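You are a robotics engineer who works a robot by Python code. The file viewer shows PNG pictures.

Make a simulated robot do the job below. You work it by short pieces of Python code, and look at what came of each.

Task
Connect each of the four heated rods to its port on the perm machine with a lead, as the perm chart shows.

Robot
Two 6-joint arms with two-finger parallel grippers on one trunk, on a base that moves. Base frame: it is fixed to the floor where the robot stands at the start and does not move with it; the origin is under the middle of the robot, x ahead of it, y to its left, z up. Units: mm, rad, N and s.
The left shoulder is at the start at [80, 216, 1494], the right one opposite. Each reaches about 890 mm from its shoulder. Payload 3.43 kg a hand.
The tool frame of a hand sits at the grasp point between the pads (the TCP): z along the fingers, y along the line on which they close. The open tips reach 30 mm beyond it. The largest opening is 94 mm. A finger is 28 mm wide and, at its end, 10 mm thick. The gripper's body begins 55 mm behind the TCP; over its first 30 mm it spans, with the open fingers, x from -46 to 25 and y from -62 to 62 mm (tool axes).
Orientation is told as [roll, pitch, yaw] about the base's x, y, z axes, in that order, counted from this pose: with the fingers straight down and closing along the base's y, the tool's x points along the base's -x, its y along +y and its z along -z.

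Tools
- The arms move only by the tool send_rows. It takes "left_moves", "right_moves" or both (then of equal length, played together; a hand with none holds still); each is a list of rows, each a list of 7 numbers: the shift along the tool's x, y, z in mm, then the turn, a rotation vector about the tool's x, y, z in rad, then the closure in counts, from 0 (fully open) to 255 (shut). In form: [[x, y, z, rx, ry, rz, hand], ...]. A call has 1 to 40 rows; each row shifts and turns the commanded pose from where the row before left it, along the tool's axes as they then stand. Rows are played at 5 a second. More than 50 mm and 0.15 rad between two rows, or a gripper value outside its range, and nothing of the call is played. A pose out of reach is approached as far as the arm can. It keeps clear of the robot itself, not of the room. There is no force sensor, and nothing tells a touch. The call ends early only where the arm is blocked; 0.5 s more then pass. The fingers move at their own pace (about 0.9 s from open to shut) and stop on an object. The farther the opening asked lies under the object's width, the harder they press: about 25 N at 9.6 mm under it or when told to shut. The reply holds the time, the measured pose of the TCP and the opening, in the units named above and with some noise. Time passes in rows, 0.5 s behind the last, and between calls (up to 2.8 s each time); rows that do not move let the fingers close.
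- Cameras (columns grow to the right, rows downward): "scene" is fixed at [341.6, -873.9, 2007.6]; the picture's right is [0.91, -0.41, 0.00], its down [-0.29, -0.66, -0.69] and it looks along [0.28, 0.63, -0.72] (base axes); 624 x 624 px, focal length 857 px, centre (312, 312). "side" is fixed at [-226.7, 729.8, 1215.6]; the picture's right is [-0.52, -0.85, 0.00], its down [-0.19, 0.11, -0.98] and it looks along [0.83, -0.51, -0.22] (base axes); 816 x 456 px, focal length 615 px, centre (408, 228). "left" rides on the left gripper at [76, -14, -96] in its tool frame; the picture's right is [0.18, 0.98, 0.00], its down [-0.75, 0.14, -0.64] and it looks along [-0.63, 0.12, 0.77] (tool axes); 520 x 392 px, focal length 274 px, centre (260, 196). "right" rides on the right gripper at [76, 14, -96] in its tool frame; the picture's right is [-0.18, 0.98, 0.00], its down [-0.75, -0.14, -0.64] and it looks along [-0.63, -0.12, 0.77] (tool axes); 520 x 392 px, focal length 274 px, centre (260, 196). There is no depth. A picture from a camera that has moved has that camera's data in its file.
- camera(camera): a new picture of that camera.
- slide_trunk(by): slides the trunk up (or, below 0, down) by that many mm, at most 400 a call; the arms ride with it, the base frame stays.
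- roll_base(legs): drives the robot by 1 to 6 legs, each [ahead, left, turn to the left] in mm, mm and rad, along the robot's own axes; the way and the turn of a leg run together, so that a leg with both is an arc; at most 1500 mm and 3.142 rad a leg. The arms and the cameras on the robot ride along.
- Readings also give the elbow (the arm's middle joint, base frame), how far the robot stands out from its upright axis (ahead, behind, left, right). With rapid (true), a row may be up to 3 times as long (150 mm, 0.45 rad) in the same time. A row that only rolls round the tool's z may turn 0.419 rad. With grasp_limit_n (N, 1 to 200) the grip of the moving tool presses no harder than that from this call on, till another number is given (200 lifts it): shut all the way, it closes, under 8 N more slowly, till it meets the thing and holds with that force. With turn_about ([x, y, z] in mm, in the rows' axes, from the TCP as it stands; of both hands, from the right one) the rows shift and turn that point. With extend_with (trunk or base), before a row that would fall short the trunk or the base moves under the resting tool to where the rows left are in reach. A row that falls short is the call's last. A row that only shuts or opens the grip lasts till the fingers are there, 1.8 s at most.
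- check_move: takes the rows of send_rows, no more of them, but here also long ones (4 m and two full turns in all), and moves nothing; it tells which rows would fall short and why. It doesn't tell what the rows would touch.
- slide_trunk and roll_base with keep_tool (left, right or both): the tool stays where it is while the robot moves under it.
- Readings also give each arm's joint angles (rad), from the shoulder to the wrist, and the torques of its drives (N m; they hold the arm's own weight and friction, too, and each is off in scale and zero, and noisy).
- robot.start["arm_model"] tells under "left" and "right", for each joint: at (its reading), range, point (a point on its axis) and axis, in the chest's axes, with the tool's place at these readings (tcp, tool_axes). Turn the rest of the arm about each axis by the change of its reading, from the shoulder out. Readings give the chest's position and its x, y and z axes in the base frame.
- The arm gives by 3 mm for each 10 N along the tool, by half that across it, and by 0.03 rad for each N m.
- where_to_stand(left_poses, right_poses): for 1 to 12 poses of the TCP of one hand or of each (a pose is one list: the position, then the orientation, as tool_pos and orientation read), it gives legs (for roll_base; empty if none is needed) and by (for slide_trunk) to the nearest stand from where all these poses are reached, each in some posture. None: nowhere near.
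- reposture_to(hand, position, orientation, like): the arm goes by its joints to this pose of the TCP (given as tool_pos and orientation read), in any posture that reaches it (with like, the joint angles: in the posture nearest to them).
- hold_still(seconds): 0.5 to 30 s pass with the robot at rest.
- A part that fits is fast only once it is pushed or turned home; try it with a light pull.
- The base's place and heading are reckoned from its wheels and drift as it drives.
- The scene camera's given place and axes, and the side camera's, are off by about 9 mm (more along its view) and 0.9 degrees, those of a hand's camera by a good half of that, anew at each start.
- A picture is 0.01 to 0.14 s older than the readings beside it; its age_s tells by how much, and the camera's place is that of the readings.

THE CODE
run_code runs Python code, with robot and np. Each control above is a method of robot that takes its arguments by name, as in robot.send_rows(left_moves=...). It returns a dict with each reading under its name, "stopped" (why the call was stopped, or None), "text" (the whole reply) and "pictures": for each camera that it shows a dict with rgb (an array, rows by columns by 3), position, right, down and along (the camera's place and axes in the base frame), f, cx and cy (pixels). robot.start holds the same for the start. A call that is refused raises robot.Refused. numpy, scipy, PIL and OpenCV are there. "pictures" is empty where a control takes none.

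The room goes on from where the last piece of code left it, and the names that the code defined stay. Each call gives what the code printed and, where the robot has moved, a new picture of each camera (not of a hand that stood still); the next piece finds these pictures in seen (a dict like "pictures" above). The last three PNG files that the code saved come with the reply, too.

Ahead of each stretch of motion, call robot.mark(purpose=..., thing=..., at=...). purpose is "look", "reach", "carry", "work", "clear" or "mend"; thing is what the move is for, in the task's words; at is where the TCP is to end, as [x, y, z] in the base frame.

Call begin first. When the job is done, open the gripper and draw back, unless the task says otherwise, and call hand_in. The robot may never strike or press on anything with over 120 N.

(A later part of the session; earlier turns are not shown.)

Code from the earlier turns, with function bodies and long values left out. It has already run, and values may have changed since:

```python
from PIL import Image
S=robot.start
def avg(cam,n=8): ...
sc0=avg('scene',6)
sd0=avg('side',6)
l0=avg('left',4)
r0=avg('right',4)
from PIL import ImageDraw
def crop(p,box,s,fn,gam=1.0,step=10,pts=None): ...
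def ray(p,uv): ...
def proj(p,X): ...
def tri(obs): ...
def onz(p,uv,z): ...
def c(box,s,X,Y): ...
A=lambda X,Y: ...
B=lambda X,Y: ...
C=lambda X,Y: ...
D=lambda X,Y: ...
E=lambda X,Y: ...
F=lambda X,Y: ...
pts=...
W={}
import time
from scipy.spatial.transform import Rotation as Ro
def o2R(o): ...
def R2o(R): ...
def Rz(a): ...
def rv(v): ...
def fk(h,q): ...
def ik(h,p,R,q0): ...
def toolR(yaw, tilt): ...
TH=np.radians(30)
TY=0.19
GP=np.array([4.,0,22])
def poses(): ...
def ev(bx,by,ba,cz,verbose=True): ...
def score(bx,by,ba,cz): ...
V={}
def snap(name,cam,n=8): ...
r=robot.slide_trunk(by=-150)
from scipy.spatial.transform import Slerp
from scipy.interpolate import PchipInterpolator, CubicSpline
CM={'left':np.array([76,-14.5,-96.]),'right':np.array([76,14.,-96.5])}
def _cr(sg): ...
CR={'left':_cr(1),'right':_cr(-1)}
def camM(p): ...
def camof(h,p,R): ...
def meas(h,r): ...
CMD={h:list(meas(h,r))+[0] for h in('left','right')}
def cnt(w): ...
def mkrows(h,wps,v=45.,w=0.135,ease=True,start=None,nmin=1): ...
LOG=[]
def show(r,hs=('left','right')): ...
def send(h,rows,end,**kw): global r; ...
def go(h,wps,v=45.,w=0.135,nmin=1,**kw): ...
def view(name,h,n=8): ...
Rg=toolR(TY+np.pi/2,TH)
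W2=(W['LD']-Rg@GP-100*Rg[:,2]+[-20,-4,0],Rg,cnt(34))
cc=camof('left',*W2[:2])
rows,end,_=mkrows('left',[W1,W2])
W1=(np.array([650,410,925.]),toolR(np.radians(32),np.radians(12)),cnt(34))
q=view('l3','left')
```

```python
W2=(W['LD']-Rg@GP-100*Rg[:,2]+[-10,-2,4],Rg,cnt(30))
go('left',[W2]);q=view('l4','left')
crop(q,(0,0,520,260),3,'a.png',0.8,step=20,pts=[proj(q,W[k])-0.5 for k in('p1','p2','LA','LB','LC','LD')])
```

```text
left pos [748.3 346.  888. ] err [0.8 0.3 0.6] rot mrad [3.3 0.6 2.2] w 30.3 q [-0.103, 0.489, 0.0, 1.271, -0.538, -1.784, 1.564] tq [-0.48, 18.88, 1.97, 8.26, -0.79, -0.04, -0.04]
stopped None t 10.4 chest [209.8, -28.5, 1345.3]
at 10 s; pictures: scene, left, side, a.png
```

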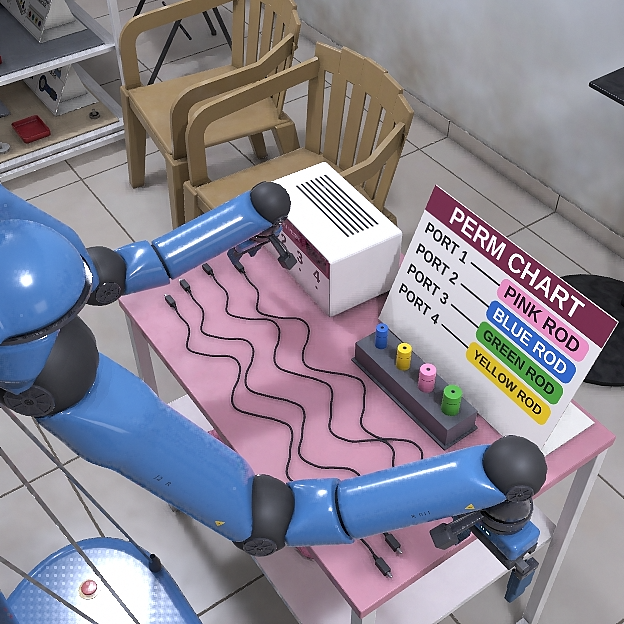

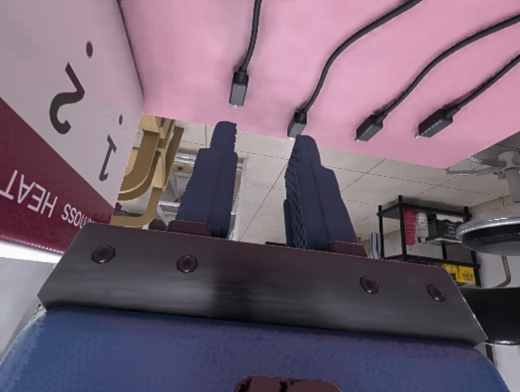

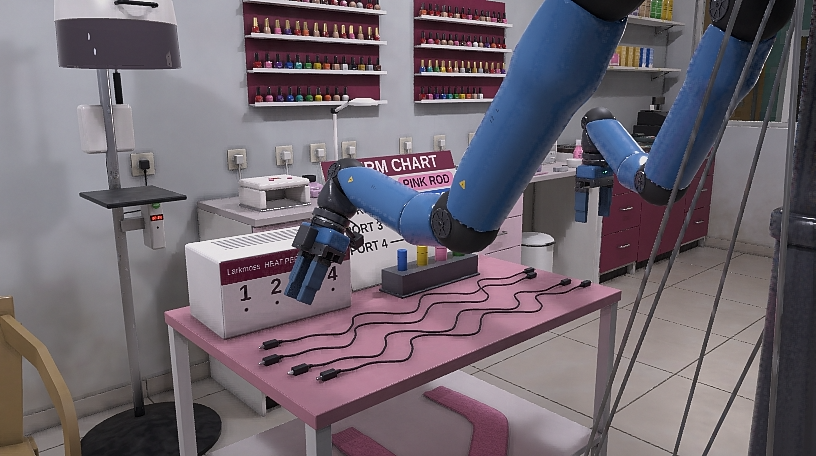

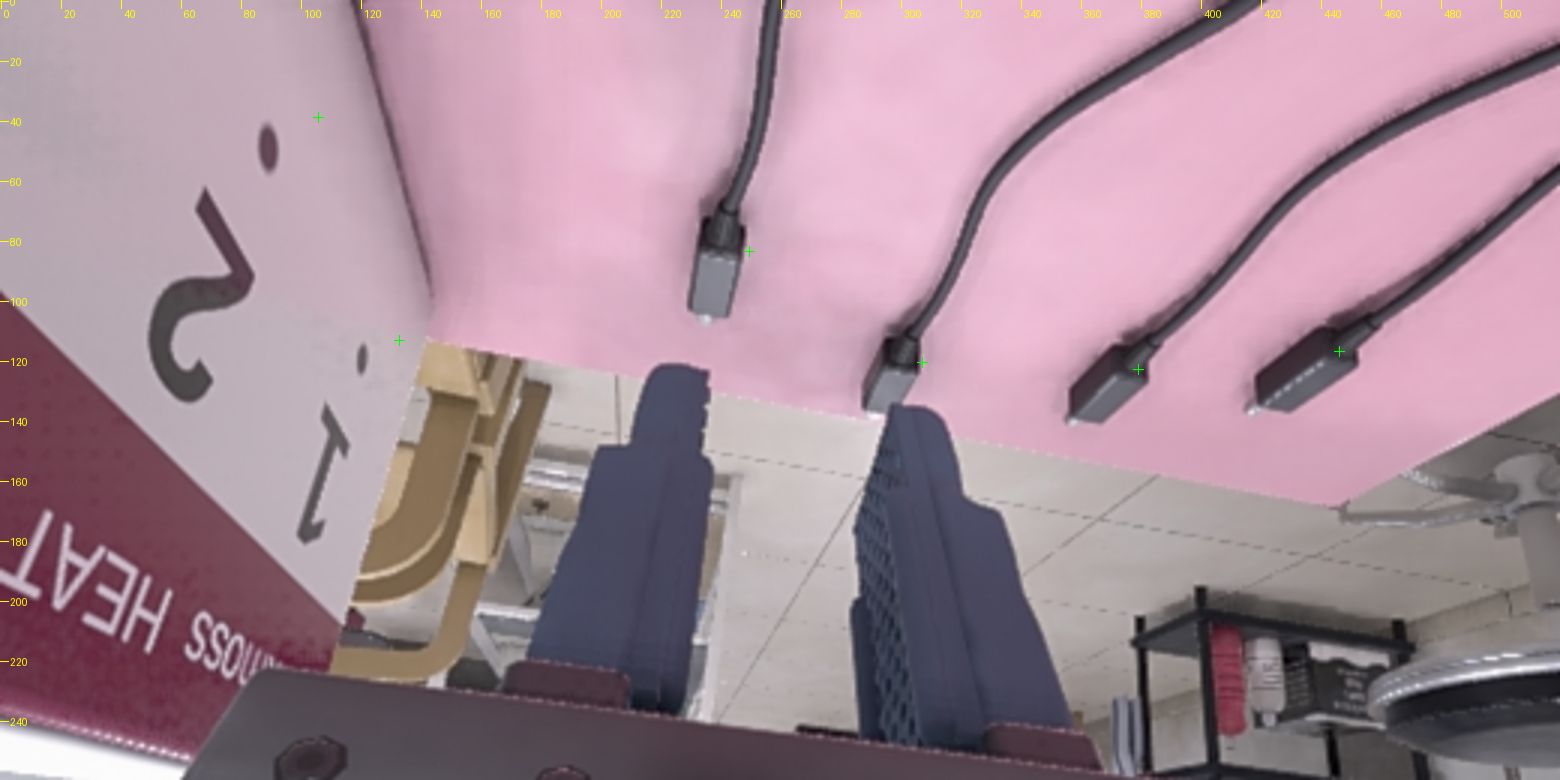

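```python
crop(V['l3'],(225,0,315,125),10,'a.png',0.6)
crop(V['l4'],(190,55,340,185),8,'b.png',0.6)
crop(V['l4'],(345,90,475,150),10,'c.png',0.6)
```

```text
at 10 s; pictures: a.png, b.png, c.png
```

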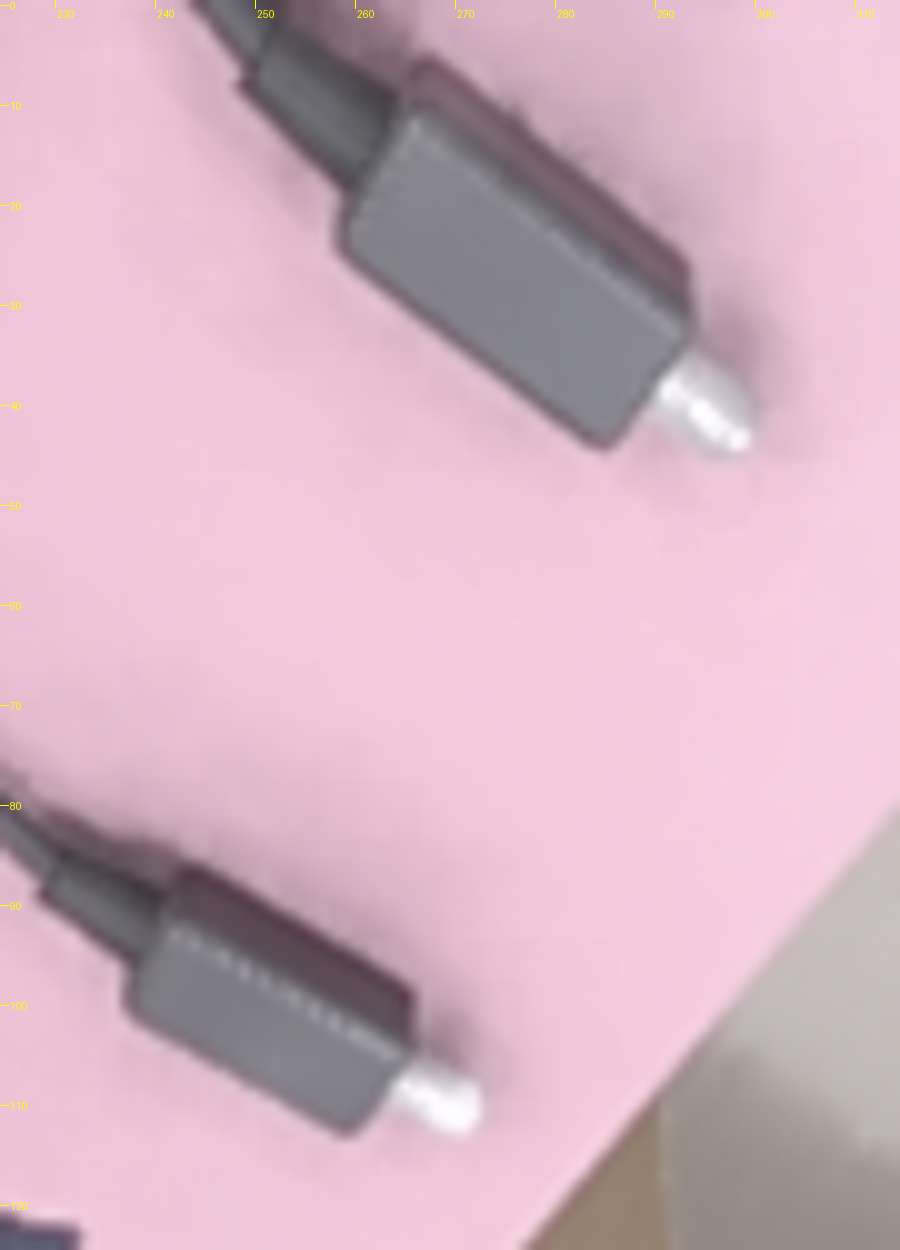

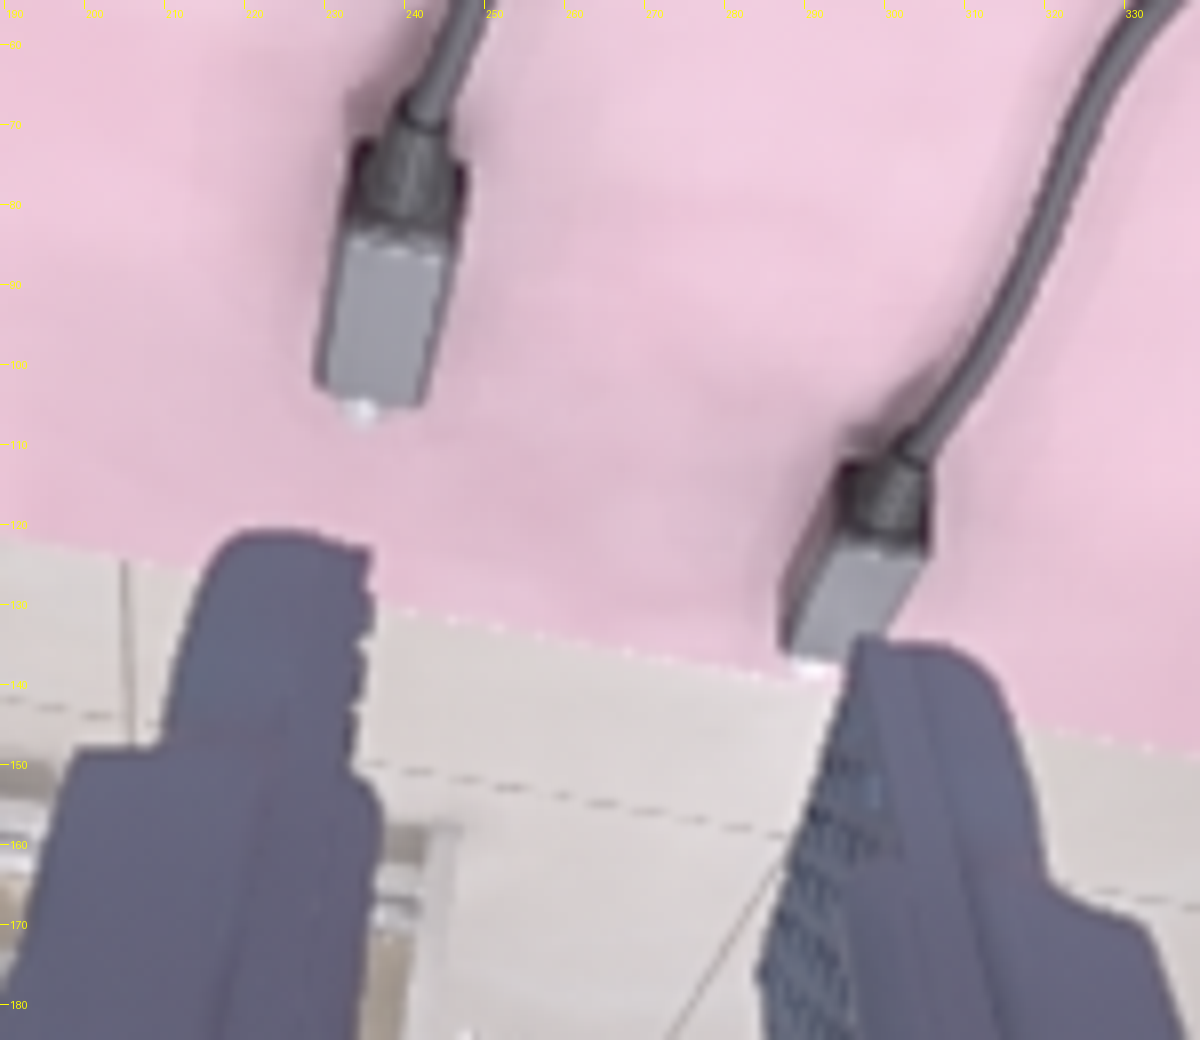

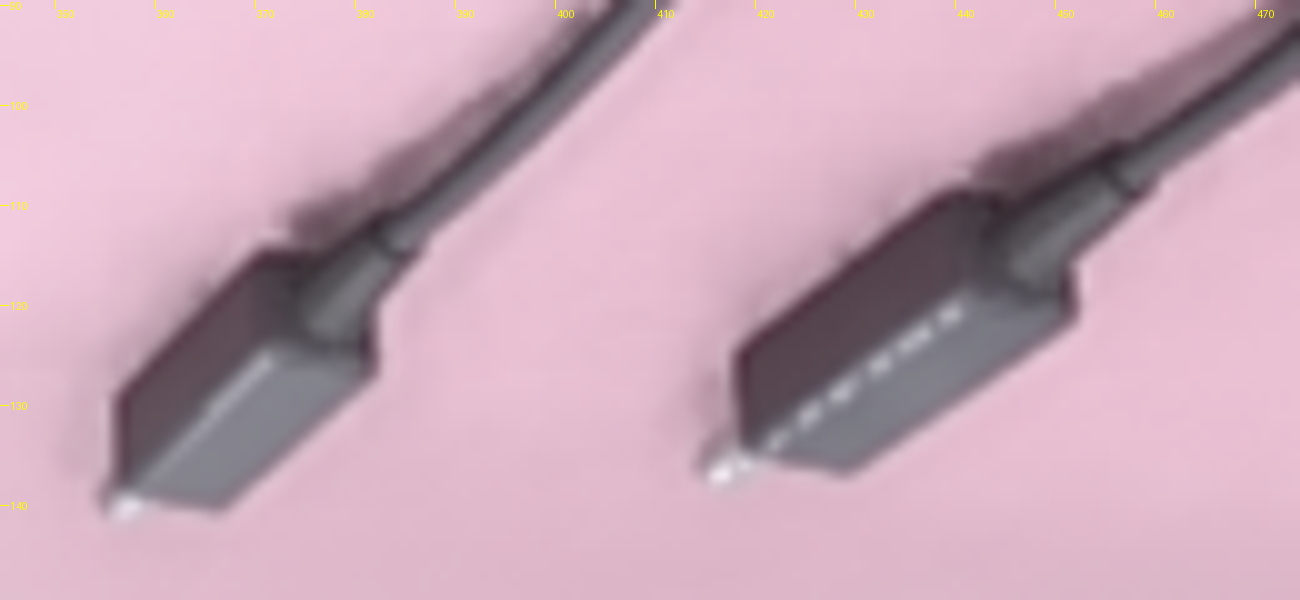

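```python
src=r'''
from scipy import ndimage as ndi
from scipy.spatial import ConvexHull
import itertools
def blob(p,uv,rad=5,ch=None):
    a=np.asarray(p['rgb'],float); a=a.mean(2) if ch is None else a[...,ch]
    u,v=uv
    yy,xx=np.mgrid[:a.shape[0],:a.shape[1]]+0.5
    for it in range(4):
        d=np.hypot(xx-u,yy-v);m=d<=rad;ring=(d>rad)&(d<=rad+1.5)
        bg=np.median(a[ring]);lo=a[m].min()
        w=np.clip((bg-a[m])/(bg-lo)-0.25,0,0.5)
        u=(w*xx[m]).sum()/w.sum();v=(w*yy[m]).sum()/w.sum()
    return np.array([u,v])
CORN=np.array(list(itertools.product([-1,1],repeat=3)),float)
RR_=0.8
def corners(c,R,dim): return c+(CORN*(np.array(dim)/2-RR_))@R.T
def segd(P,a,b):
    t=np.clip(((P-a)@(b-a))/((b-a)@(b-a)+1e-9),0,1);return np.linalg.norm(P-a-t*(b-a))
def edgepts(p,c,R,dim,rng=2.5,step=1.5,minc=35,mask=None,both=False):
    if 'spl' not in p: p['spl']=ndi.spline_filter(np.asarray(p['rgb'],float)[...,0])
    X=corners(c,R,dim);U=proj(p,X);z=(c-p['position'])@p['along'];k=p['f']/z
    H=ConvexHull(U).vertices;cen=U.mean(0);out=[]
    ax=R[:,0];L=dim[0]/2
    pin=proj(p,np.array([c+ax*L,c+ax*(L+9)]));rel=proj(p,np.array([c-ax*L,c-ax*(L+22)]))
    ss=np.arange(-rng,rng+.01,0.1)
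    for i,j in zip(H,np.roll(H,-1)):
        a,b=U[i],U[j];ln=np.linalg.norm(b-a)
        if ln<3: continue
        t=(b-a)/ln;n=np.array([t[1],-t[0]])
        sg=1 if n@(a-cen)>0 else -1;n=n*sg
        for s in np.arange(1.0+((ln-2)%step)/2,ln-0.99,step):
            P=a+t*s+n*k*RR_
            if segd(P,*pin)<2.8*k+1 or segd(P,*rel)<4.0*k+1: continue
            if P[0]<4 or P[1]<4 or P[0]>p['rgb'].shape[1]-4 or P[1]>p['rgb'].shape[0]-4: continue
            if mask is not None and mask(P): continue
            Q=P+ss[:,None]*n
            g=ndi.map_coordinates(p['spl'],[Q[:,1]-.5,Q[:,0]-.5],prefilter=False)
            dg=np.gradient(g,0.1);m=np.argmax(dg)
            if m in(0,len(ss)-1) or dg[m]<minc*0.5: continue
            out.append((i,j,sg,*Q[m]))
    return np.array(out).reshape(-1,5)
def edgeres(p,c,R,dim,E,bias=0):
    X=corners(c,R,dim);U=proj(p,X);z=(c-p['position'])@p['along']
    a=U[E[:,0].astype(int)];b=U[E[:,1].astype(int)];t=b-a;t/=np.linalg.norm(t,axis=1)[:,None]
    n=np.stack([t[:,1],-t[:,0]],1)*E[:,2:3]
    return ((E[:,3:5]-a)*n).sum(1)-p['f']/z*RR_-bias
def drawplug(p,items,box,s,fn,gam=0.7,E=None,pts=None,pin=10):
    crop(p,box,s,fn,gam);im=Image.open(fn);d=ImageDraw.Draw(im)
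    T=lambda U:[((u-box[0])*s,(v-box[1])*s) for u,v in U]
    for c,R,dim in items:
        U=T(proj(p,c+(CORN*np.array(dim)/2)@R.T))
        for i in range(8):
            for j in range(i):
                if np.abs(CORN[i]-CORN[j]).sum()==2: d.line([U[i],U[j]],fill=(0,255,0))
        d.line(T(proj(p,np.array([c+R[:,0]*dim[0]/2,c+R[:,0]*(dim[0]/2+pin)]))),fill=(255,0,0))
    if E is not None:
        for x,y in T(E[:,3:5]): d.ellipse([x-1.5,y-1.5,x+1.5,y+1.5],fill=(0,200,255))
    if pts is not None:
        for x,y in T(pts): d.line([x-6,y,x+6,y],fill=(255,255,0));d.line([x,y-6,x,y+6],fill=(255,255,0))
    im.save(fn)
'''
exec(src)
V['sc0']=sc0;sc0['cam']='scene';V['sd0']=sd0;sd0['cam']='side';V['l0']=l0;l0['cam']='left';V['r0']=r0;r0['cam']='right'
l0['tool']=meas('left',S);r0['tool']=meas('right',S)
V['l1']['tool']=(np.array([543.0,744.8,1099.2]),o2R([-0.001,0.001,0.189]));V['r1']['tool']=(np.array([797.0,-438.4,1088.4]),o2R([-0.001,0,0.189]))
crop(V['l4'],(20,200,500,330),3,'a.png',0.5)
crop(V['r2'],(10,210,500,340),3,'b.png',0.5)
crop(V['l0'],(120,95,400,175),5,'c.png',0.5)
```

```text
at 10 s; pictures: a.png, b.png, c.png
```

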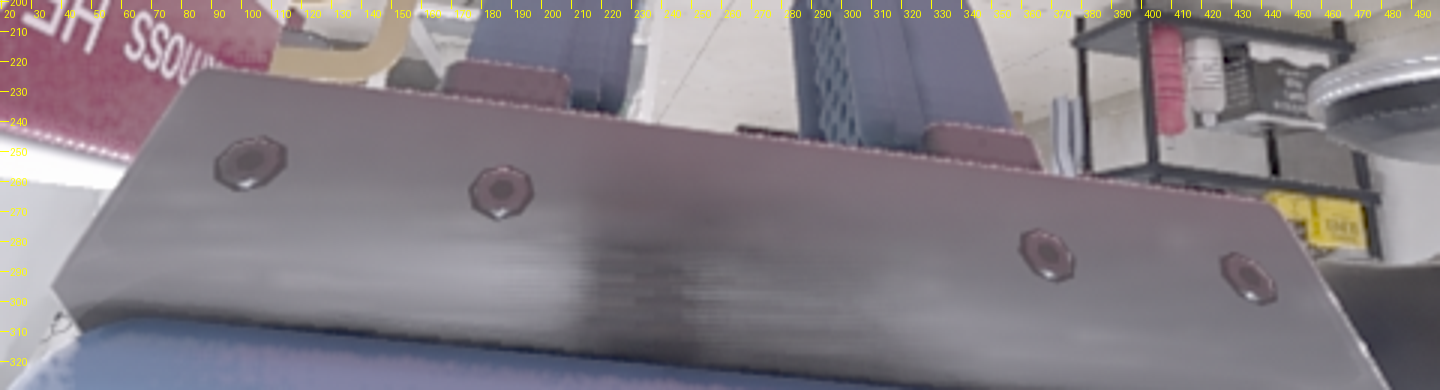

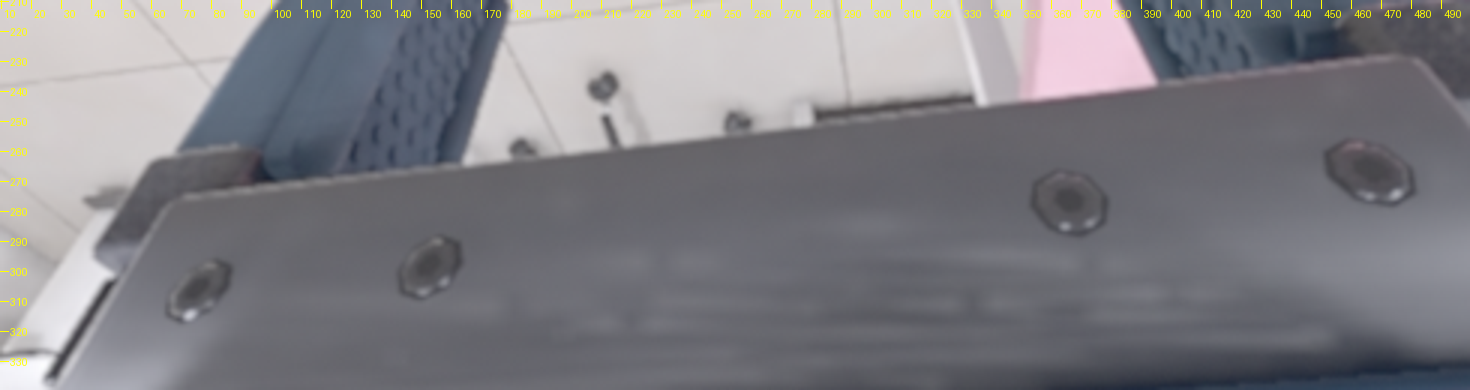

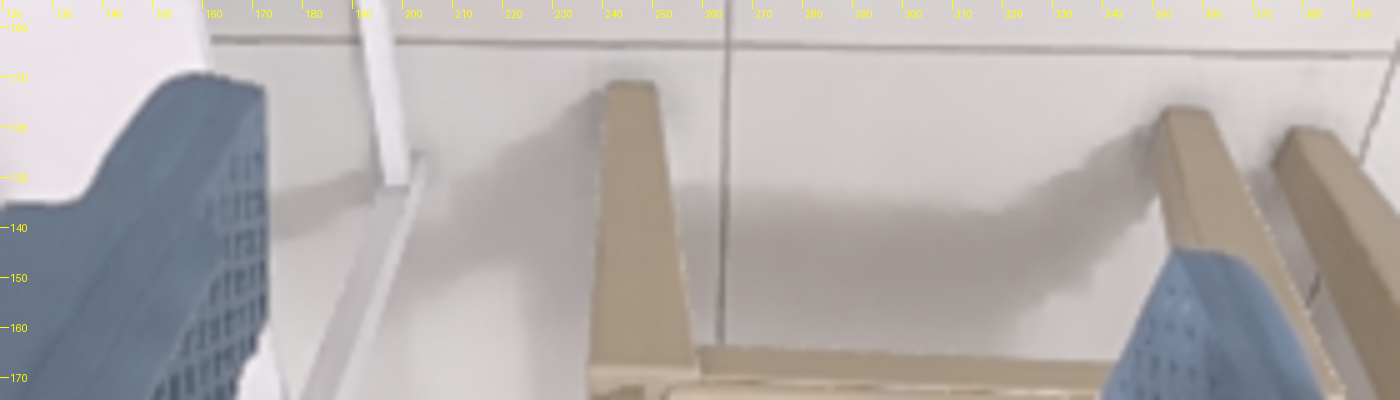

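```python
src=r'''
PAR={};PRI={}
def addp(k,v,prior=None,sig=None):
    PAR[k]=np.array(v,float)
    if sig is not None: PRI[k]=(np.array(v if prior is None else prior,float),np.array(sig,float)*np.ones(len(PAR[k])))
def tool0(n):
    p=V[n];h=p['cam'];Rc=camM(p)@CR[h].T
    Rm=Rc if 'tool' not in p else Rc@rv(0.5*Ro.from_matrix(Rc.T@p['tool'][1]).as_rotvec())
    pc=p['position']-Rc@CM[h]
    return (pc if 'tool' not in p else 0.5*(pc+p['tool'][0])),Rm
def toolp(n,P=None):
    P=P or PAR;p=V[n]
    if 't0' not in p: p['t0']=tool0(n)
    t,R=p['t0']
    d=P.get('v_'+n,np.zeros(6));t=t+d[:3];R=rv(d[3:]/1000)@R
    if n in('l0','r0'):
        o=P['odo'];Q=Rz(o[2]/1000);t=Q@(t-[700,0,0])+[700+o[0],o[1],0];R=Q@R
    return t,R
def handcam(h,t,R,P=None):
    P=P or PAR;e=P['he_'+h];M=R@rv(e[3:]/1000)@CR[h]
    return dict(position=t+R@(CM[h]+e[:3]),right=M[:,0],down=M[:,1],along=M[:,2],f=273.5+P['f_'+h][0],cx=260.,cy=196.)
def cam(n,P=None):
    P=P or PAR;p=V[n];h=p['cam']
    if h in('left','right'): c=handcam(h,*toolp(n,P),P)
    else:
        e=P['fx_'+h];M=rv(e[3:]/1000)@camM(p)
        c=dict(position=p['position']+e[:3],right=M[:,0],down=M[:,1],along=M[:,2],f=p['f'],cx=p['cx'],cy=p['cy'])
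    return c
def camim(n):
    c=cam(n);p=V[n]
    if 'spl' not in p: p['spl']=ndi.spline_filter(np.asarray(p['rgb'],float)[...,0])
    c['rgb']=p['rgb'];c['spl']=p['spl'];return c
def point(k,P=None):
    P=P or PAR
    if k in('p1','p2','p3','p4'):
        m=P['mach'];return np.array([m[0],m[1],m[2]])+(int(k[1])-1)*m[4]*np.array([np.sin(m[3]/1000),-np.cos(m[3]/1000),0])
    if k in RODS:
        m=P['hold'];return np.array([m[0],m[1],m[2]])+RODS.index(k)*m[4]*np.array([np.sin(m[3]/1000),-np.cos(m[3]/1000),0])+P['d_'+k]
    return P['pt_'+k]
def plug(k,P=None):
    P=P or PAR;a=P['pl_'+k]
    return np.array([a[0],a[1],P['tz'][0]+P['dim'][2]/2]),Rz(a[2]/1000),P['dim']
RODS=['blue','yellow','pink','green']
OBS=[];EOBS={};TOBS=[]
def tpoint(k,P,w=0):
    s=P['scr']
    if k[0]=='s': return np.array([s[0],[-s[2],-s[3],s[3],s[2]][int(k[1])],s[1]])
    t=P['tip'];return np.array([t[0],(1 if k[1]=='+' else -1)*(w/2+t[1]),t[2]])
def resid(P,det=False):
    C={};out=[];names=[]
    def gc(n):
        if n not in C: C[n]=cam(n,P)
        return C[n]
    for n,k,uv,sg in OBS:
        X=plug(k,P)[0] if 'pl_'+k in P else point(k,P)
        out.append((proj(gc(n),X)-uv)/sg);names.append((n,k,sg))
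    for (n,k),E in EOBS.items():
        if len(E)==0: continue
        sg=0.2*max(1,np.sqrt(len(E)/8))
        out.append(edgeres(gc(n),*plug(k,P),E,P['b_'+V[n]['cam']][0])/sg);names.append((n,k+'e',sg))
    for h,k,w,uv,sg in TOBS:
        if h not in C: C[h]=handcam(h,np.zeros(3),np.eye(3),P)
        out.append((proj(C[h],tpoint(k,P,w))-uv)/sg);names.append((h,k,sg))
    if det: return names,out
    return np.concatenate(out)
def solve(free=None,nit=6):
    keys=[k for k in PAR if free is None or free(k)];sz=[len(PAR[k]) for k in keys];off=np.r_[0,np.cumsum(sz)]
    def un(x):
        P=dict(PAR)
        for k,a,b in zip(keys,off,off[1:]): P[k]=x[a:b]
        return P
    x=np.concatenate([PAR[k] for k in keys]);x0=x.copy();iw=np.full(len(x),1e-4)
    for k,a,b in zip(keys,off,off[1:]):
        if k in PRI: x0[a:b]=PRI[k][0];iw[a:b]=1/PRI[k][1]
    for it in range(nit):
        f0=resid(un(x));J=np.array([(resid(un(x+0.01*e))-f0)/0.01 for e in np.eye(len(x))]).T
        dx=np.zeros(len(x))
        for j in range(6):
            w=1/(1+((f0+J@dx)/2.5)**2) if (j or it) else np.ones(len(f0))
            H=J.T@(w[:,None]*J)+np.diag(iw**2);dx=-np.linalg.solve(H,J.T@(w*f0)+iw**2*(x-x0))
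        x=x+dx
        if np.abs(dx).max()<0.05: break
    PAR.update(un(x));sd=np.sqrt(np.diag(np.linalg.inv(H)))
    global SD;SD={k:sd[a:b] for k,a,b in zip(keys,off,off[1:])}
def rep(keys=None,res=True,views=None):
    for k in (keys or PAR):
        print(k,np.round(PAR[k],2).tolist(),'+-',np.round(SD.get(k,0),2).tolist())
    if res:
        nm,o=resid(PAR,True)
        print('; '.join('%s %s %s'%(n,k,np.round(x*s,1).tolist() if len(x)==2 and k[-1:]!='e' or k=='blue' else '%.2f(%d)'%(np.sqrt(np.mean(x**2))*s,len(x))) for (n,k,s),x in zip(nm,o) if views is None or n in views))
def addview(n): addp('v_'+n,np.zeros(6),sig=[.4]*3+[1.]*3)
def edges(pairs,rng=2.5,**kw):
    for n,k in pairs: EOBS[(n,k)]=edgepts(camim(n),*plug(k),rng=rng,**kw)
'''
exec(src)
for h in('left','right'): addp('he_'+h,np.zeros(6),sig=[4]*3+[7]*3);addp('f_'+h,[0],sig=.3)
for h in('scene','side'): addp('fx_'+h,np.zeros(6),sig=[12]*3+[15]*3)
for h in('scene','side','left','right'): addp('b_'+h,[0],sig=.2)
addp('odo',[0,0,0],sig=[8,8,8]);addp('tz',[770]);addp('dim',[30,13,13],sig=3)
addp('mach',[*W['p1'],145,62]);addp('hold',[*W['blue'],216,62.5])
for k in RODS: addp('d_'+k,[0,0,0],sig=[.5,.5,.3])
addp('scr',[20,-62,40,22],sig=8);addp('tip',[12,0,30],sig=[3,1,.4])
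for n in('l0','r0','l1','r1','r2','l3','l4'): addview(n)
for k in('LA','LB','LC','LD'): addp('pl_'+k,[*W[k][:2],1760],sig=[50,50,200])
for k in('RA','RB','RC','RD'): addp('pl_'+k,[*W[k][:2],-1380],sig=[50,50,200])
for k,(a,b) in pts.items():
    if k in('p1','p2','p3','p4'):
        OBS+=[('sc0',k,blob(sc0,a,2.5),.3),('sd0',k,blob(sd0,b,3),.2)]
    elif k in RODS: OBS+=[('sc0',k,blob(sc0,a,2.6),.2),('sd0',k,np.array(b),.4)]
    elif 'pl_'+k in PAR: OBS+=[('sc0',k,np.array(a),1),('sd0',k,np.array(b),1)]
    else: addp('pt_'+k,W[k]);OBS+=[('sc0',k,np.array(a),.7),('sd0',k,np.array(b),.7)]
for n,k,uv,rad in[('l3','p1',(164,200),5),('l3','p2',(105,177),6),('l3','p3',(33,149.5),7),('l4','p1',(120.5,119.5),7),('l4','p2',(89.3,49.3),10),('l1','p1',(8.2,153.8),5),('l0','p3',(25.5,218.5),4),('r1','green',(486.3,169),3.5)]:
    OBS.append((n,k,blob(V[n],uv,rad),.2))
for n,k,uv in[('l3','LB',(276.5,25)),('l3','LC',(251.5,99.5)),('l3','LD',(195,126)),('l4','LD',(238.5,89)),('l4','LC',(296.5,124.5)),('l4','LB',(369.5,127.5)),('l4','LA',(435,123)),('l0','LA',(32,84.3)),('l0','LB',(62,114.3)),('l0','LC',(88,148.7)),('l1','LC',(15,58.8)),('r1','RD',(394,57.3)),('r1','RC',(370,83.3)),('r2','RD',(455.5,100))]:
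    OBS.append((n,k,np.array(uv),1.5))
for i,uv in enumerate([(103.7,254.3),(187,263.7),(369,285),(436.3,292.7)]): TOBS.append(('left','s%d'%i,0,np.array(uv),.5))
for i,uv in enumerate([(76.3,306.7),(153.3,299),(366.7,277.3),(466.3,267.3)]): TOBS.append(('right','s%d'%i,0,np.array(uv),.5))
TOBS+=[('left','t-',94,np.array([172.6,111.6]),.5),('left','t+',94,np.array([354.6,143.8]),.5),('left','t-',30.1,np.array([235.8,122.7]),.5),('left','t+',30.1,np.array([296.6,133.6]),.5),('right','t+',94,np.array([362.6,107.3]),.5)]
t=time.time();solve();print(time.time()-t);rep()
crop(V['r2'],(140,125,200,175),10,'a.png',0.6)
```

```text
2.065365791320801
he_left [0.68, 0.09, -4.84, 6.6, -8.94, 0.28] +- [0.89, 0.31, 0.97, 1.49, 2.0, 1.7]
f_left [-0.0] +- [0.29]
he_right [-3.92, -4.51, 2.37, -1.73, -7.4, -5.18] +- [0.86, 0.3, 0.95, 1.74, 2.71, 2.82]
f_right [-0.03] +- [0.3]
fx_scene [-2.26, 8.19, -12.33, 15.15, -1.22, -13.89] +- [7.27, 4.12, 6.64, 3.29, 5.28, 2.67]
fx_side [-5.58, 0.99, 2.28, 3.34, -5.57, -0.64] +- [4.34, 3.61, 5.94, 1.94, 5.0, 3.54]
b_scene [0.0] +- [0.2]
b_side [0.0] +- [0.2]
b_left [0.0] +- [0.2]
b_right [0.0] +- [0.2]
odo [-2.36, 2.56, -3.67] +- [2.12, 1.51, 4.65]
tz [779.83] +- [1.95]
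dim [30.0, 13.0, 13.0] +- [3.0, 3.0, 3.0]
mach [832.5, 425.01, 829.94, 126.27, 61.88] +- [0.45, 0.68, 1.12, 2.51, 0.17]
hold [898.85, 51.94, 875.62, 200.44, 61.91] +- [1.01, 1.14, 1.27, 5.11, 0.32]
d_blue [0.1, -0.01, -0.03] +- [0.45, 0.45, 0.28]
d_yellow [-0.15, 0.05, -0.02] +- [0.38, 0.39, 0.28]
d_pink [-0.01, -0.06, 0.06] +- [0.37, 0.38, 0.28]
d_green [0.05, 0.02, -0.01] +- [0.45, 0.45, 0.28]
scr [24.59, -65.1, 38.57, 21.19] +- [1.09, 0.94, 0.57, 0.32]
tip [13.1, 1.01, 30.0] +- [0.99, 0.26, 0.39]
v_l0 [-0.01, 0.01, -0.01, 0.04, -0.0, -0.07] +- [0.4, 0.4, 0.4, 0.98, 0.98, 0.99]
v_r0 [0.0, 0.0, 0.0, 0.0, 0.0, 0.0] +- [0.4, 0.4, 0.4, 1.0, 1.0, 1.0]
v_l1 [0.13, -0.03, 0.14, -0.31, -0.48, 0.19] +- [0.38, 0.38, 0.38, 0.92, 0.92, 0.94]
v_r1 [0.05, 0.05, 0.07, 0.19, -0.16, 0.03] +- [0.39, 0.39, 0.39, 0.97, 0.98, 0.98]
v_r2 [-0.0, -0.05, -0.04, -0.09, 0.01, -0.0] +- [0.39, 0.39, 0.4, 0.99, 1.0, 1.0]
v_l3 [-0.17, -0.02, -0.14, -0.04, 0.25, -0.0] +- [0.37, 0.34, 0.33, 0.95, 0.94, 0.94]
v_l4 [0.0, 0.03, -0.01, -0.08, 0.19, -0.04] +- [0.39, 0.37, 0.35, 0.97, 0.98, 0.98]
pl_LA [592.26, 372.29, 1760.0] +- [1.28, 1.2, 200.0]
pl_LB [634.22, 402.83, 1760.0] +- [0.89, 0.93, 200.0]
pl_LC [693.15, 429.55, 1760.0] +- [0.93, 0.96, 200.0]
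pl_LD [755.59, 408.32, 1760.0] +- [0.98, 1.1, 200.0]
pl_RA [704.48, -321.89, -1380.0] +- [2.09, 2.06, 200.0]
pl_RB [737.85, -292.84, -1380.0] +- [2.06, 2.04, 200.0]
pl_RC [852.58, -285.47, -1380.0] +- [1.74, 1.73, 200.0]
pl_RD [818.58, -261.63, -1380.0] +- [1.34, 1.34, 200.0]
pt_m_tl [829.53, 468.03, 925.71] +- [1.65, 1.34, 1.61]
pt_m_tr [863.28, 198.4, 925.71] +- [1.52, 1.44, 1.66]
pt_m_br [864.68, 197.57, 783.85] +- [1.54, 1.42, 1.78]
pt_h_fl [852.85, 80.5, 781.68] +- [1.54, 1.49, 1.81]
pt_h_fr [904.71, -173.46, 782.1] +- [1.78, 1.74, 2.06]
pt_h_tfl [857.74, 75.25, 829.69] +- [1.51, 1.5, 1.77]
pt_h_tfr [907.78, -167.8, 830.79] +- [1.74, 1.73, 2.0]
pt_t_fl [501.53, 432.5, 778.22] +- [1.6, 1.62, 2.02]
pt_t_fr [643.8, -369.62, 777.54] +- [2.03, 1.91, 2.35]
pt_cross [818.11, -107.78, 781.25] +- [1.65, 1.63, 1.93]
sc0 p1 [0.0, -0.0]; sd0 p1 [-0.0, -0.0]; sc0 p2 [-0.0, -0.1]; sd0 p2 [-0.1, 0.1]; sc0 p3 [-0.0, 0.0]; sd0 p3 [0.1, 0.0]; sc0 p4 [-0.1, -0.1]; sd0 p4 [-0.0, -0.1]; sc0 m_tl [0.0, -0.4]; sd0 m_tl [0.2, 0.3]; sc0 m_tr [-0.0, 0.0]; sd0 m_tr [-0.0, -0.0]; sc0 m_br [0.0, -0.0]; sd0 m_br [0.0, 0.0]; sc0 blue [-0.0, -0.0]; sd0 blue [0.0, -0.1]; sc0 yellow [0.0, 0.0]; sd0 yellow [-0.1, -0.2]; sc0 pink [0.0, -0.0]; sd0 pink [-0.1, 0.3]; sc0 green [0.0, 0.0]; sd0 green [-0.0, -0.0]; sc0 h_fl [-0.0, 0.0]; sd0 h_fl [-0.0, -0.0]; sc0 h_fr [0.0, -0.1]; sd0 h_fr [0.1, 0.1]; sc0 h_tfl [-0.0, 0.1]; sd0 h_tfl [-0.1, -0.1]; sc0 h_tfr [0.0, -0.0]; sd0 h_tfr [0.0, 0.0]; sc0 LA [0.3, 0.7]; sd0 LA [-0.1, -0.0]; sc0 LB [0.2, 1.0]; sd0 LB [-0.1, -0.1]; sc0 LC [0.4, 0.5]; sd0 LC [0.1, -0.2]; sc0 LD [0.3, 0.5]; sd0 LD [0.1, -0.3]; sc0 RA [-0.0, -0.0]; sd0 RA [0.0, -0.1]; sc0 RB [0.0, -0.0]; sd0 RB [0.0, 0.1]; sc0 RD [-0.4, -0.4]; sd0 RD [0.2, 0.4]; sc0 RC [-0.3, -0.3]; sd0 RC [0.4, 0.5]; sc0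 t_fl [0.1, -0.2]; sd0 t_fl [0.1, 0.1]; sc0 t_fr [0.1, -0.1]; sd0 t_fr [0.2, 0.1]; sc0 cross [-0.1, 0.2]; sd0 cross [-0.2, -0.2]; l3 p1 [0.1, -0.0]; l3 p2 [-0.0, -0.0]; l3 p3 [-0.0, 0.0]; l4 p1 [0.0, -0.1]; l4 p2 [-0.0, 0.0]; l1 p1 [-0.0, 0.1]; l0 p3 [-0.0, -0.0]; r1 green [0.0, 0.0]; l3 LB [-0.0, -0.2]; l3 LC [-0.0, -0.2]; l3 LD [0.1, 0.1]; l4 LD [-0.0, 0.6]; l4 LC [0.4, 1.0]; l4 LB [-0.3, 0.7]; l4 LA [0.2, 0.5]; l0 LA [0.5, -0.1]; l0 LB [0.3, 0.1]; l0 LC [0.1, 0.1]; l1 LC [0.3, 0.5]; r1 RD [0.1, 0.6]; r1 RC [-0.5, 0.6]; r2 RD [-0.7, -0.4]; left s0 [-0.1, -0.1]; left s1 [-0.0, 0.2]; left s2 [0.1, -0.1]; left s3 [-0.1, -0.0]; right s0 [-0.1, 0.1]; right s1 [0.1, -0.0]; right s2 [-0.0, 0.0]; right s3 [-0.1, -0.1]; left t- [-0.1, 0.0]; left t+ [-0.4, -0.1]; left t- [0.3, 0.1]; left t+ [0.2, -0.0]; right t+ [0.2, -0.0]
at 10 s; pictures: a.png
```

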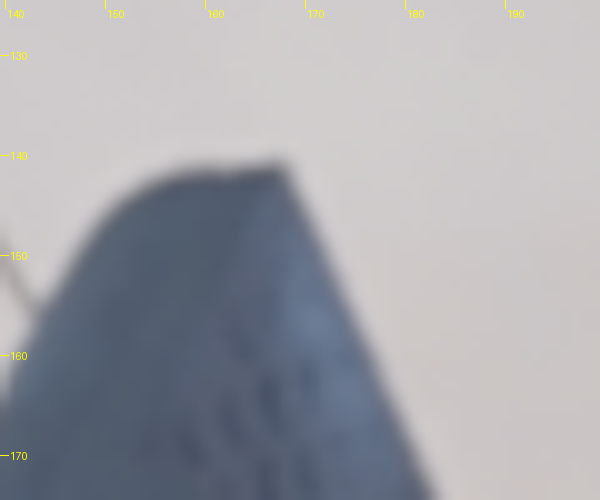

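```python
TOBS.append(('right','t-',94,np.array([168,140.5]),.5))
pairs=[('l3','LB'),('l3','LC'),('l3','LD'),('l4','LA'),('l4','LB'),('l4','LC'),('l4','LD'),('l0','LA'),('l0','LB'),('l0','LC'),('l1','LC'),('r1','RD'),('r1','RC'),('r2','RD')]+[(n,k) for n in('sc0','sd0') for k in('LA','LB','LC','LD','RA','RB')]+[('sc0','RC'),('sc0','RD')]
edges(pairs,3);solve();edges(pairs,2)
OBS=[o if 'pl_'+o[1] not in PAR else (*o[:3],4.) for o in OBS]
solve();edges(pairs,1.5);solve()
rep([k for k in PAR if k[:2] not in('v_','d_','pt')],views=['l3','l4','r1','r2','l0','l1','left','right'])
drawplug(camim('l3'),[plug(k) for k in('LB','LC','LD')],(170,0,315,145),8,'a.png',E=np.vstack([EOBS[('l3',k)] for k in('LB','LC','LD')]))
drawplug(camim('l4'),[plug(k) for k in('LA','LB','LC','LD')],(215,55,475,150),6,'b.png',E=np.vstack([EOBS[('l4',k)] for k in('LA','LB','LC','LD')]))
drawplug(camim('r2'),[plug(k) for k in('RD',)],(415,75,495,125),12,'c.png',E=EOBS[('r2','RD')])
```

```text
he_left [1.05, -0.07, -4.37, 6.38, -9.96, -1.15] +- [0.66, 0.24, 0.87, 1.05, 1.31, 1.22]
f_left [-0.04] +- [0.27]
he_right [-3.56, -4.44, 2.83, -1.81, -8.03, -4.72] +- [0.67, 0.22, 0.84, 1.38, 2.11, 1.82]
f_right [0.03] +- [0.29]
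fx_scene [0.06, 8.39, -9.13, 14.42, 1.5, -14.38] +- [4.43, 2.87, 4.52, 2.48, 3.29, 1.46]
fx_side [-3.37, 3.09, 3.11, 2.31, -4.04, -2.33] +- [2.17, 1.66, 2.42, 0.87, 1.55, 1.69]
b_scene [-0.04] +- [0.05]
b_side [0.0] +- [0.05]
b_left [-0.13] +- [0.07]
b_right [-0.27] +- [0.07]
odo [-1.64, 1.55, -0.38] +- [1.19, 0.89, 2.01]
tz [780.52] +- [1.03]
dim [25.3, 11.95, 11.05] +- [0.15, 0.12, 0.15]
mach [832.63, 425.23, 829.72, 126.63, 61.93] +- [0.4, 0.48, 1.01, 1.98, 0.11]
hold [899.07, 51.93, 875.6, 200.03, 61.94] +- [0.83, 0.82, 1.09, 4.82, 0.29]
scr [24.7, -64.52, 38.75, 21.3] +- [0.94, 0.8, 0.49, 0.28]
tip [13.54, 0.95, 30.05] +- [0.85, 0.26, 0.39]
pl_LA [592.82, 372.46, 1735.8] +- [0.43, 0.47, 9.54]
pl_LB [634.44, 403.22, 1718.61] +- [0.41, 0.43, 6.26]
pl_LC [693.22, 430.52, 1750.66] +- [0.39, 0.43, 6.37]
pl_LD [755.61, 408.87, 1711.26] +- [0.38, 0.45, 6.48]
pl_RA [704.52, -322.35, -1416.44] +- [0.91, 0.98, 18.79]
pl_RB [737.86, -291.89, -1416.2] +- [0.87, 0.96, 18.85]
pl_RC [852.7, -285.83, -1463.45] +- [0.81, 0.68, 12.44]
pl_RD [818.62, -262.12, -1347.94] +- [0.79, 0.59, 8.45]
l3 p1 [0.0, 0.0]; l3 p2 [-0.0, 0.0]; l3 p3 [0.0, 0.0]; l4 p1 [0.0, -0.1]; l4 p2 [-0.0, 0.1]; l1 p1 [-0.1, -0.0]; l0 p3 [0.0, -0.0]; r1 green [-0.0, -0.0]; l3 LB [0.2, 0.9]; l3 LC [0.7, 0.7]; l3 LD [0.5, 0.4]; l4 LD [0.1, 1.0]; l4 LC [0.1, 1.5]; l4 LB [-0.5, 1.1]; l4 LA [-0.2, 0.7]; l0 LA [1.5, 0.5]; l0 LB [1.2, 0.5]; l0 LC [1.2, 0.5]; l1 LC [0.9, 0.6]; r1 RD [-0.4, 0.4]; r1 RC [-0.9, 0.5]; r2 RD [-1.0, 0.2]; l3 LBe 0.22(52); l3 LCe 0.07(39); l3 LDe 0.09(36); l4 LAe 0.13(45); l4 LBe 0.14(36); l4 LCe 0.14(30); l4 LDe 0.19(40); l0 LAe 0.19(25); l0 LBe 0.14(23); l0 LCe 0.17(19); l1 LCe 0.14(30); r1 RDe 0.07(28); r1 RCe 0.09(24); r2 RDe 0.14(45); left s0 [-0.1, -0.2]; left s1 [0.0, 0.1]; left s2 [0.1, -0.0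]; left s3 [-0.2, 0.1]; right s0 [-0.1, 0.2]; right s1 [0.0, 0.0]; right s2 [-0.0, -0.0]; right s3 [-0.1, -0.2]; left t- [-0.0, -0.1]; left t+ [-0.1, 0.0]; left t- [0.5, 0.1]; left t+ [0.3, 0.0]; right t+ [0.3, -0.1]; right t- [0.2, 0.0]
at 10 s; pictures: a.png, b.png, c.png
```

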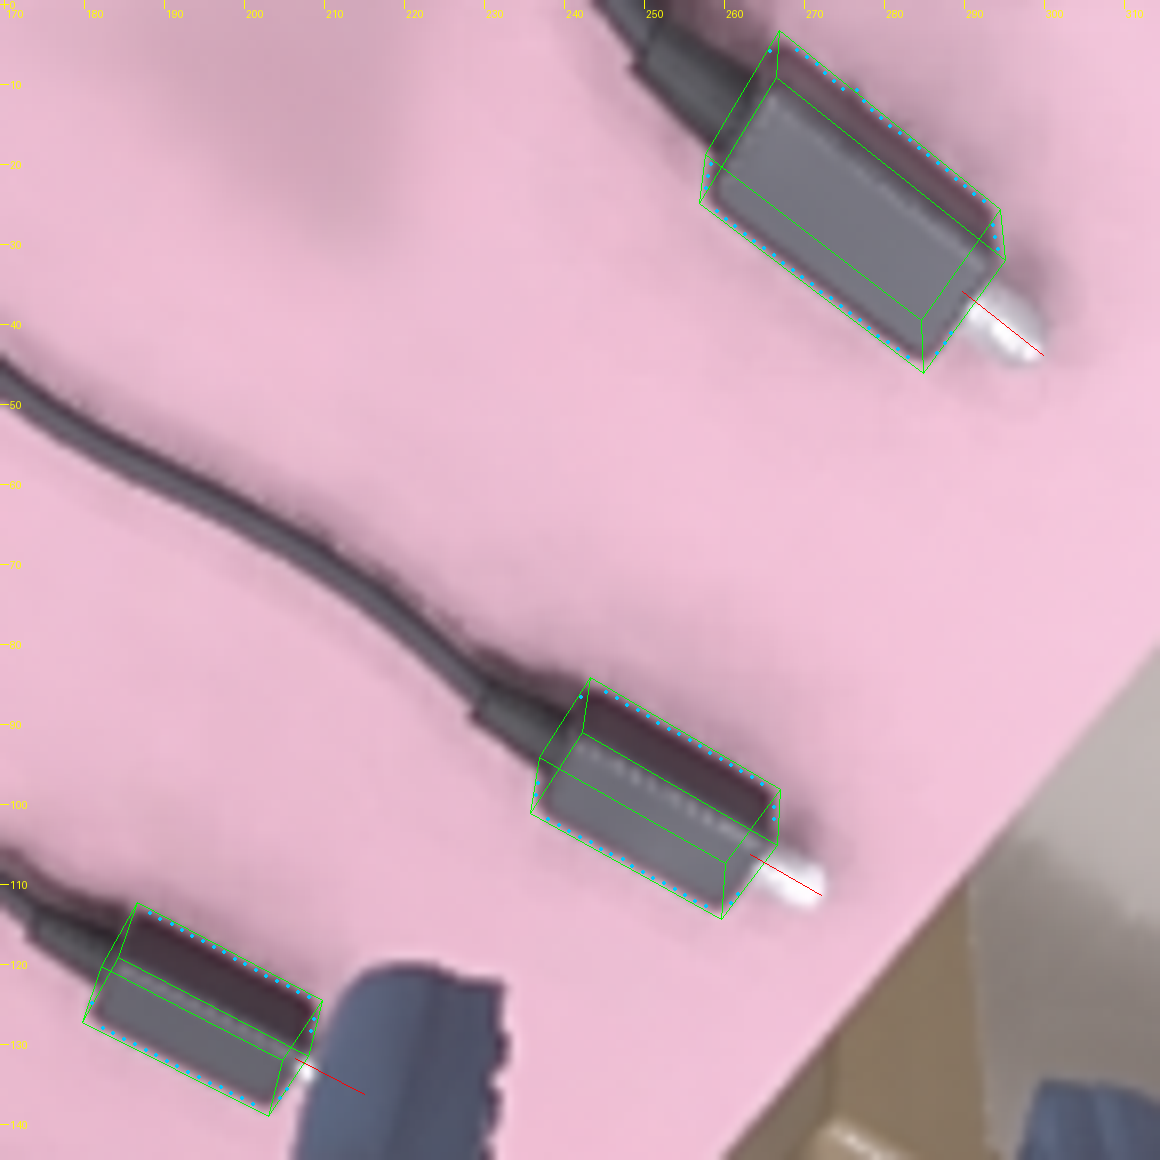

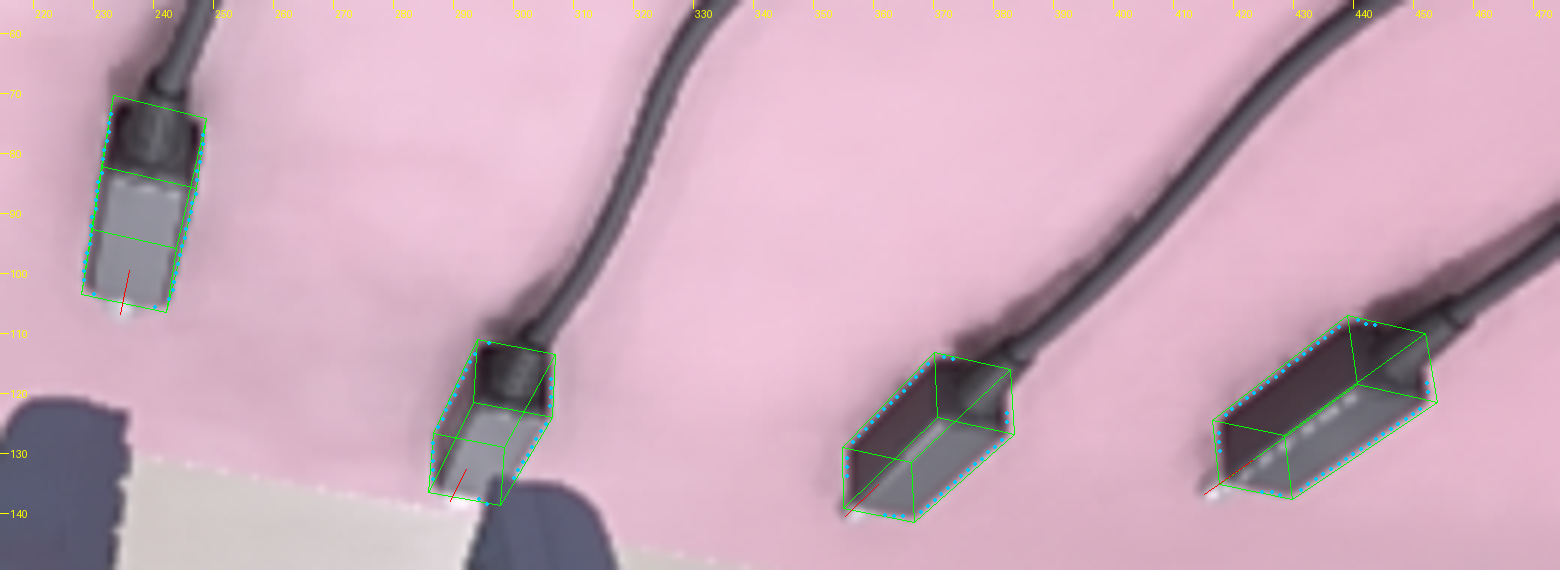

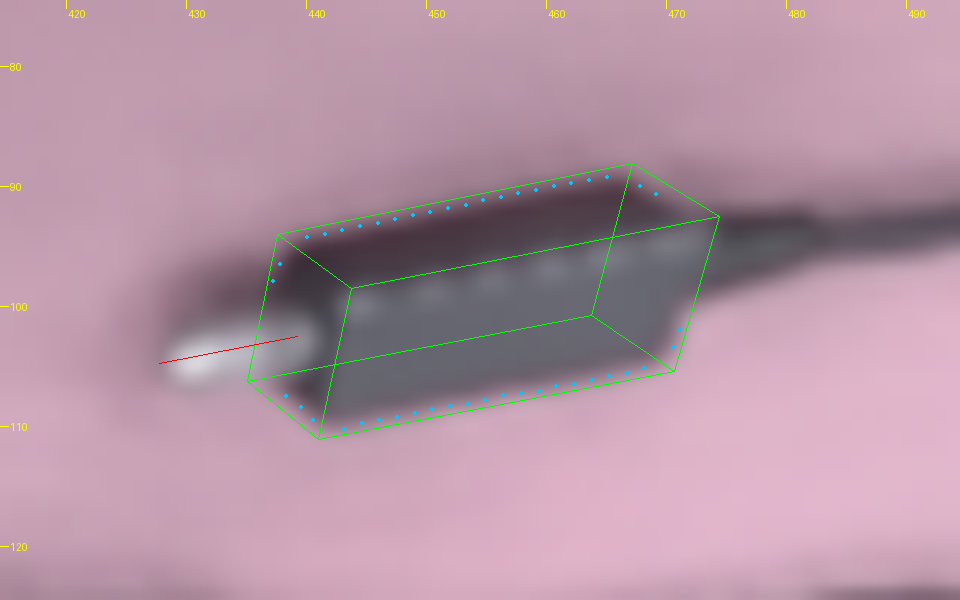

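```python
TH=np.radians(25)
def grasp(k,back=27.8,hgt=1.0):
    c,Rp,dim=plug(k);R=toolR(PAR['pl_'+k][2]/1000,TH)
    corner=c+Rp@np.array([dim[0]/2-back,0,-dim[2]/2+hgt])
    return corner-R@np.array([14,0,30.]),R
pg,Rg=grasp('LD');print(pg)
robot.mark(purpose="reach",thing="left plug of the farthest lead",at=pg.round(0).tolist())
go('left',[(pg-Rg[:,2]*24,Rg,cnt(26))],v=25);q=view('l5','left');addview('l5')
drawplug(camim('l5'),[plug(k) for k in('LA','LB','LC','LD')],(200,50,400,190),6,'a.png')
```

```text
[757.7 393.9 814.6]
left pos [761.2 384.8 839.7] err [2.  1.  3.3] rot mrad [3.3 3.2 1. ] w 26.7 q [-0.002, 0.534, 0.0, 1.065, -0.438, -1.578, 1.515] tq [-0.21, 19.19, 2.11, 7.99, -0.66, 0.1, 0.03]
stopped None t 11.7 chest [209.7, -28.4, 1345.3]
at 12 s; pictures: scene, left, side, a.png
```

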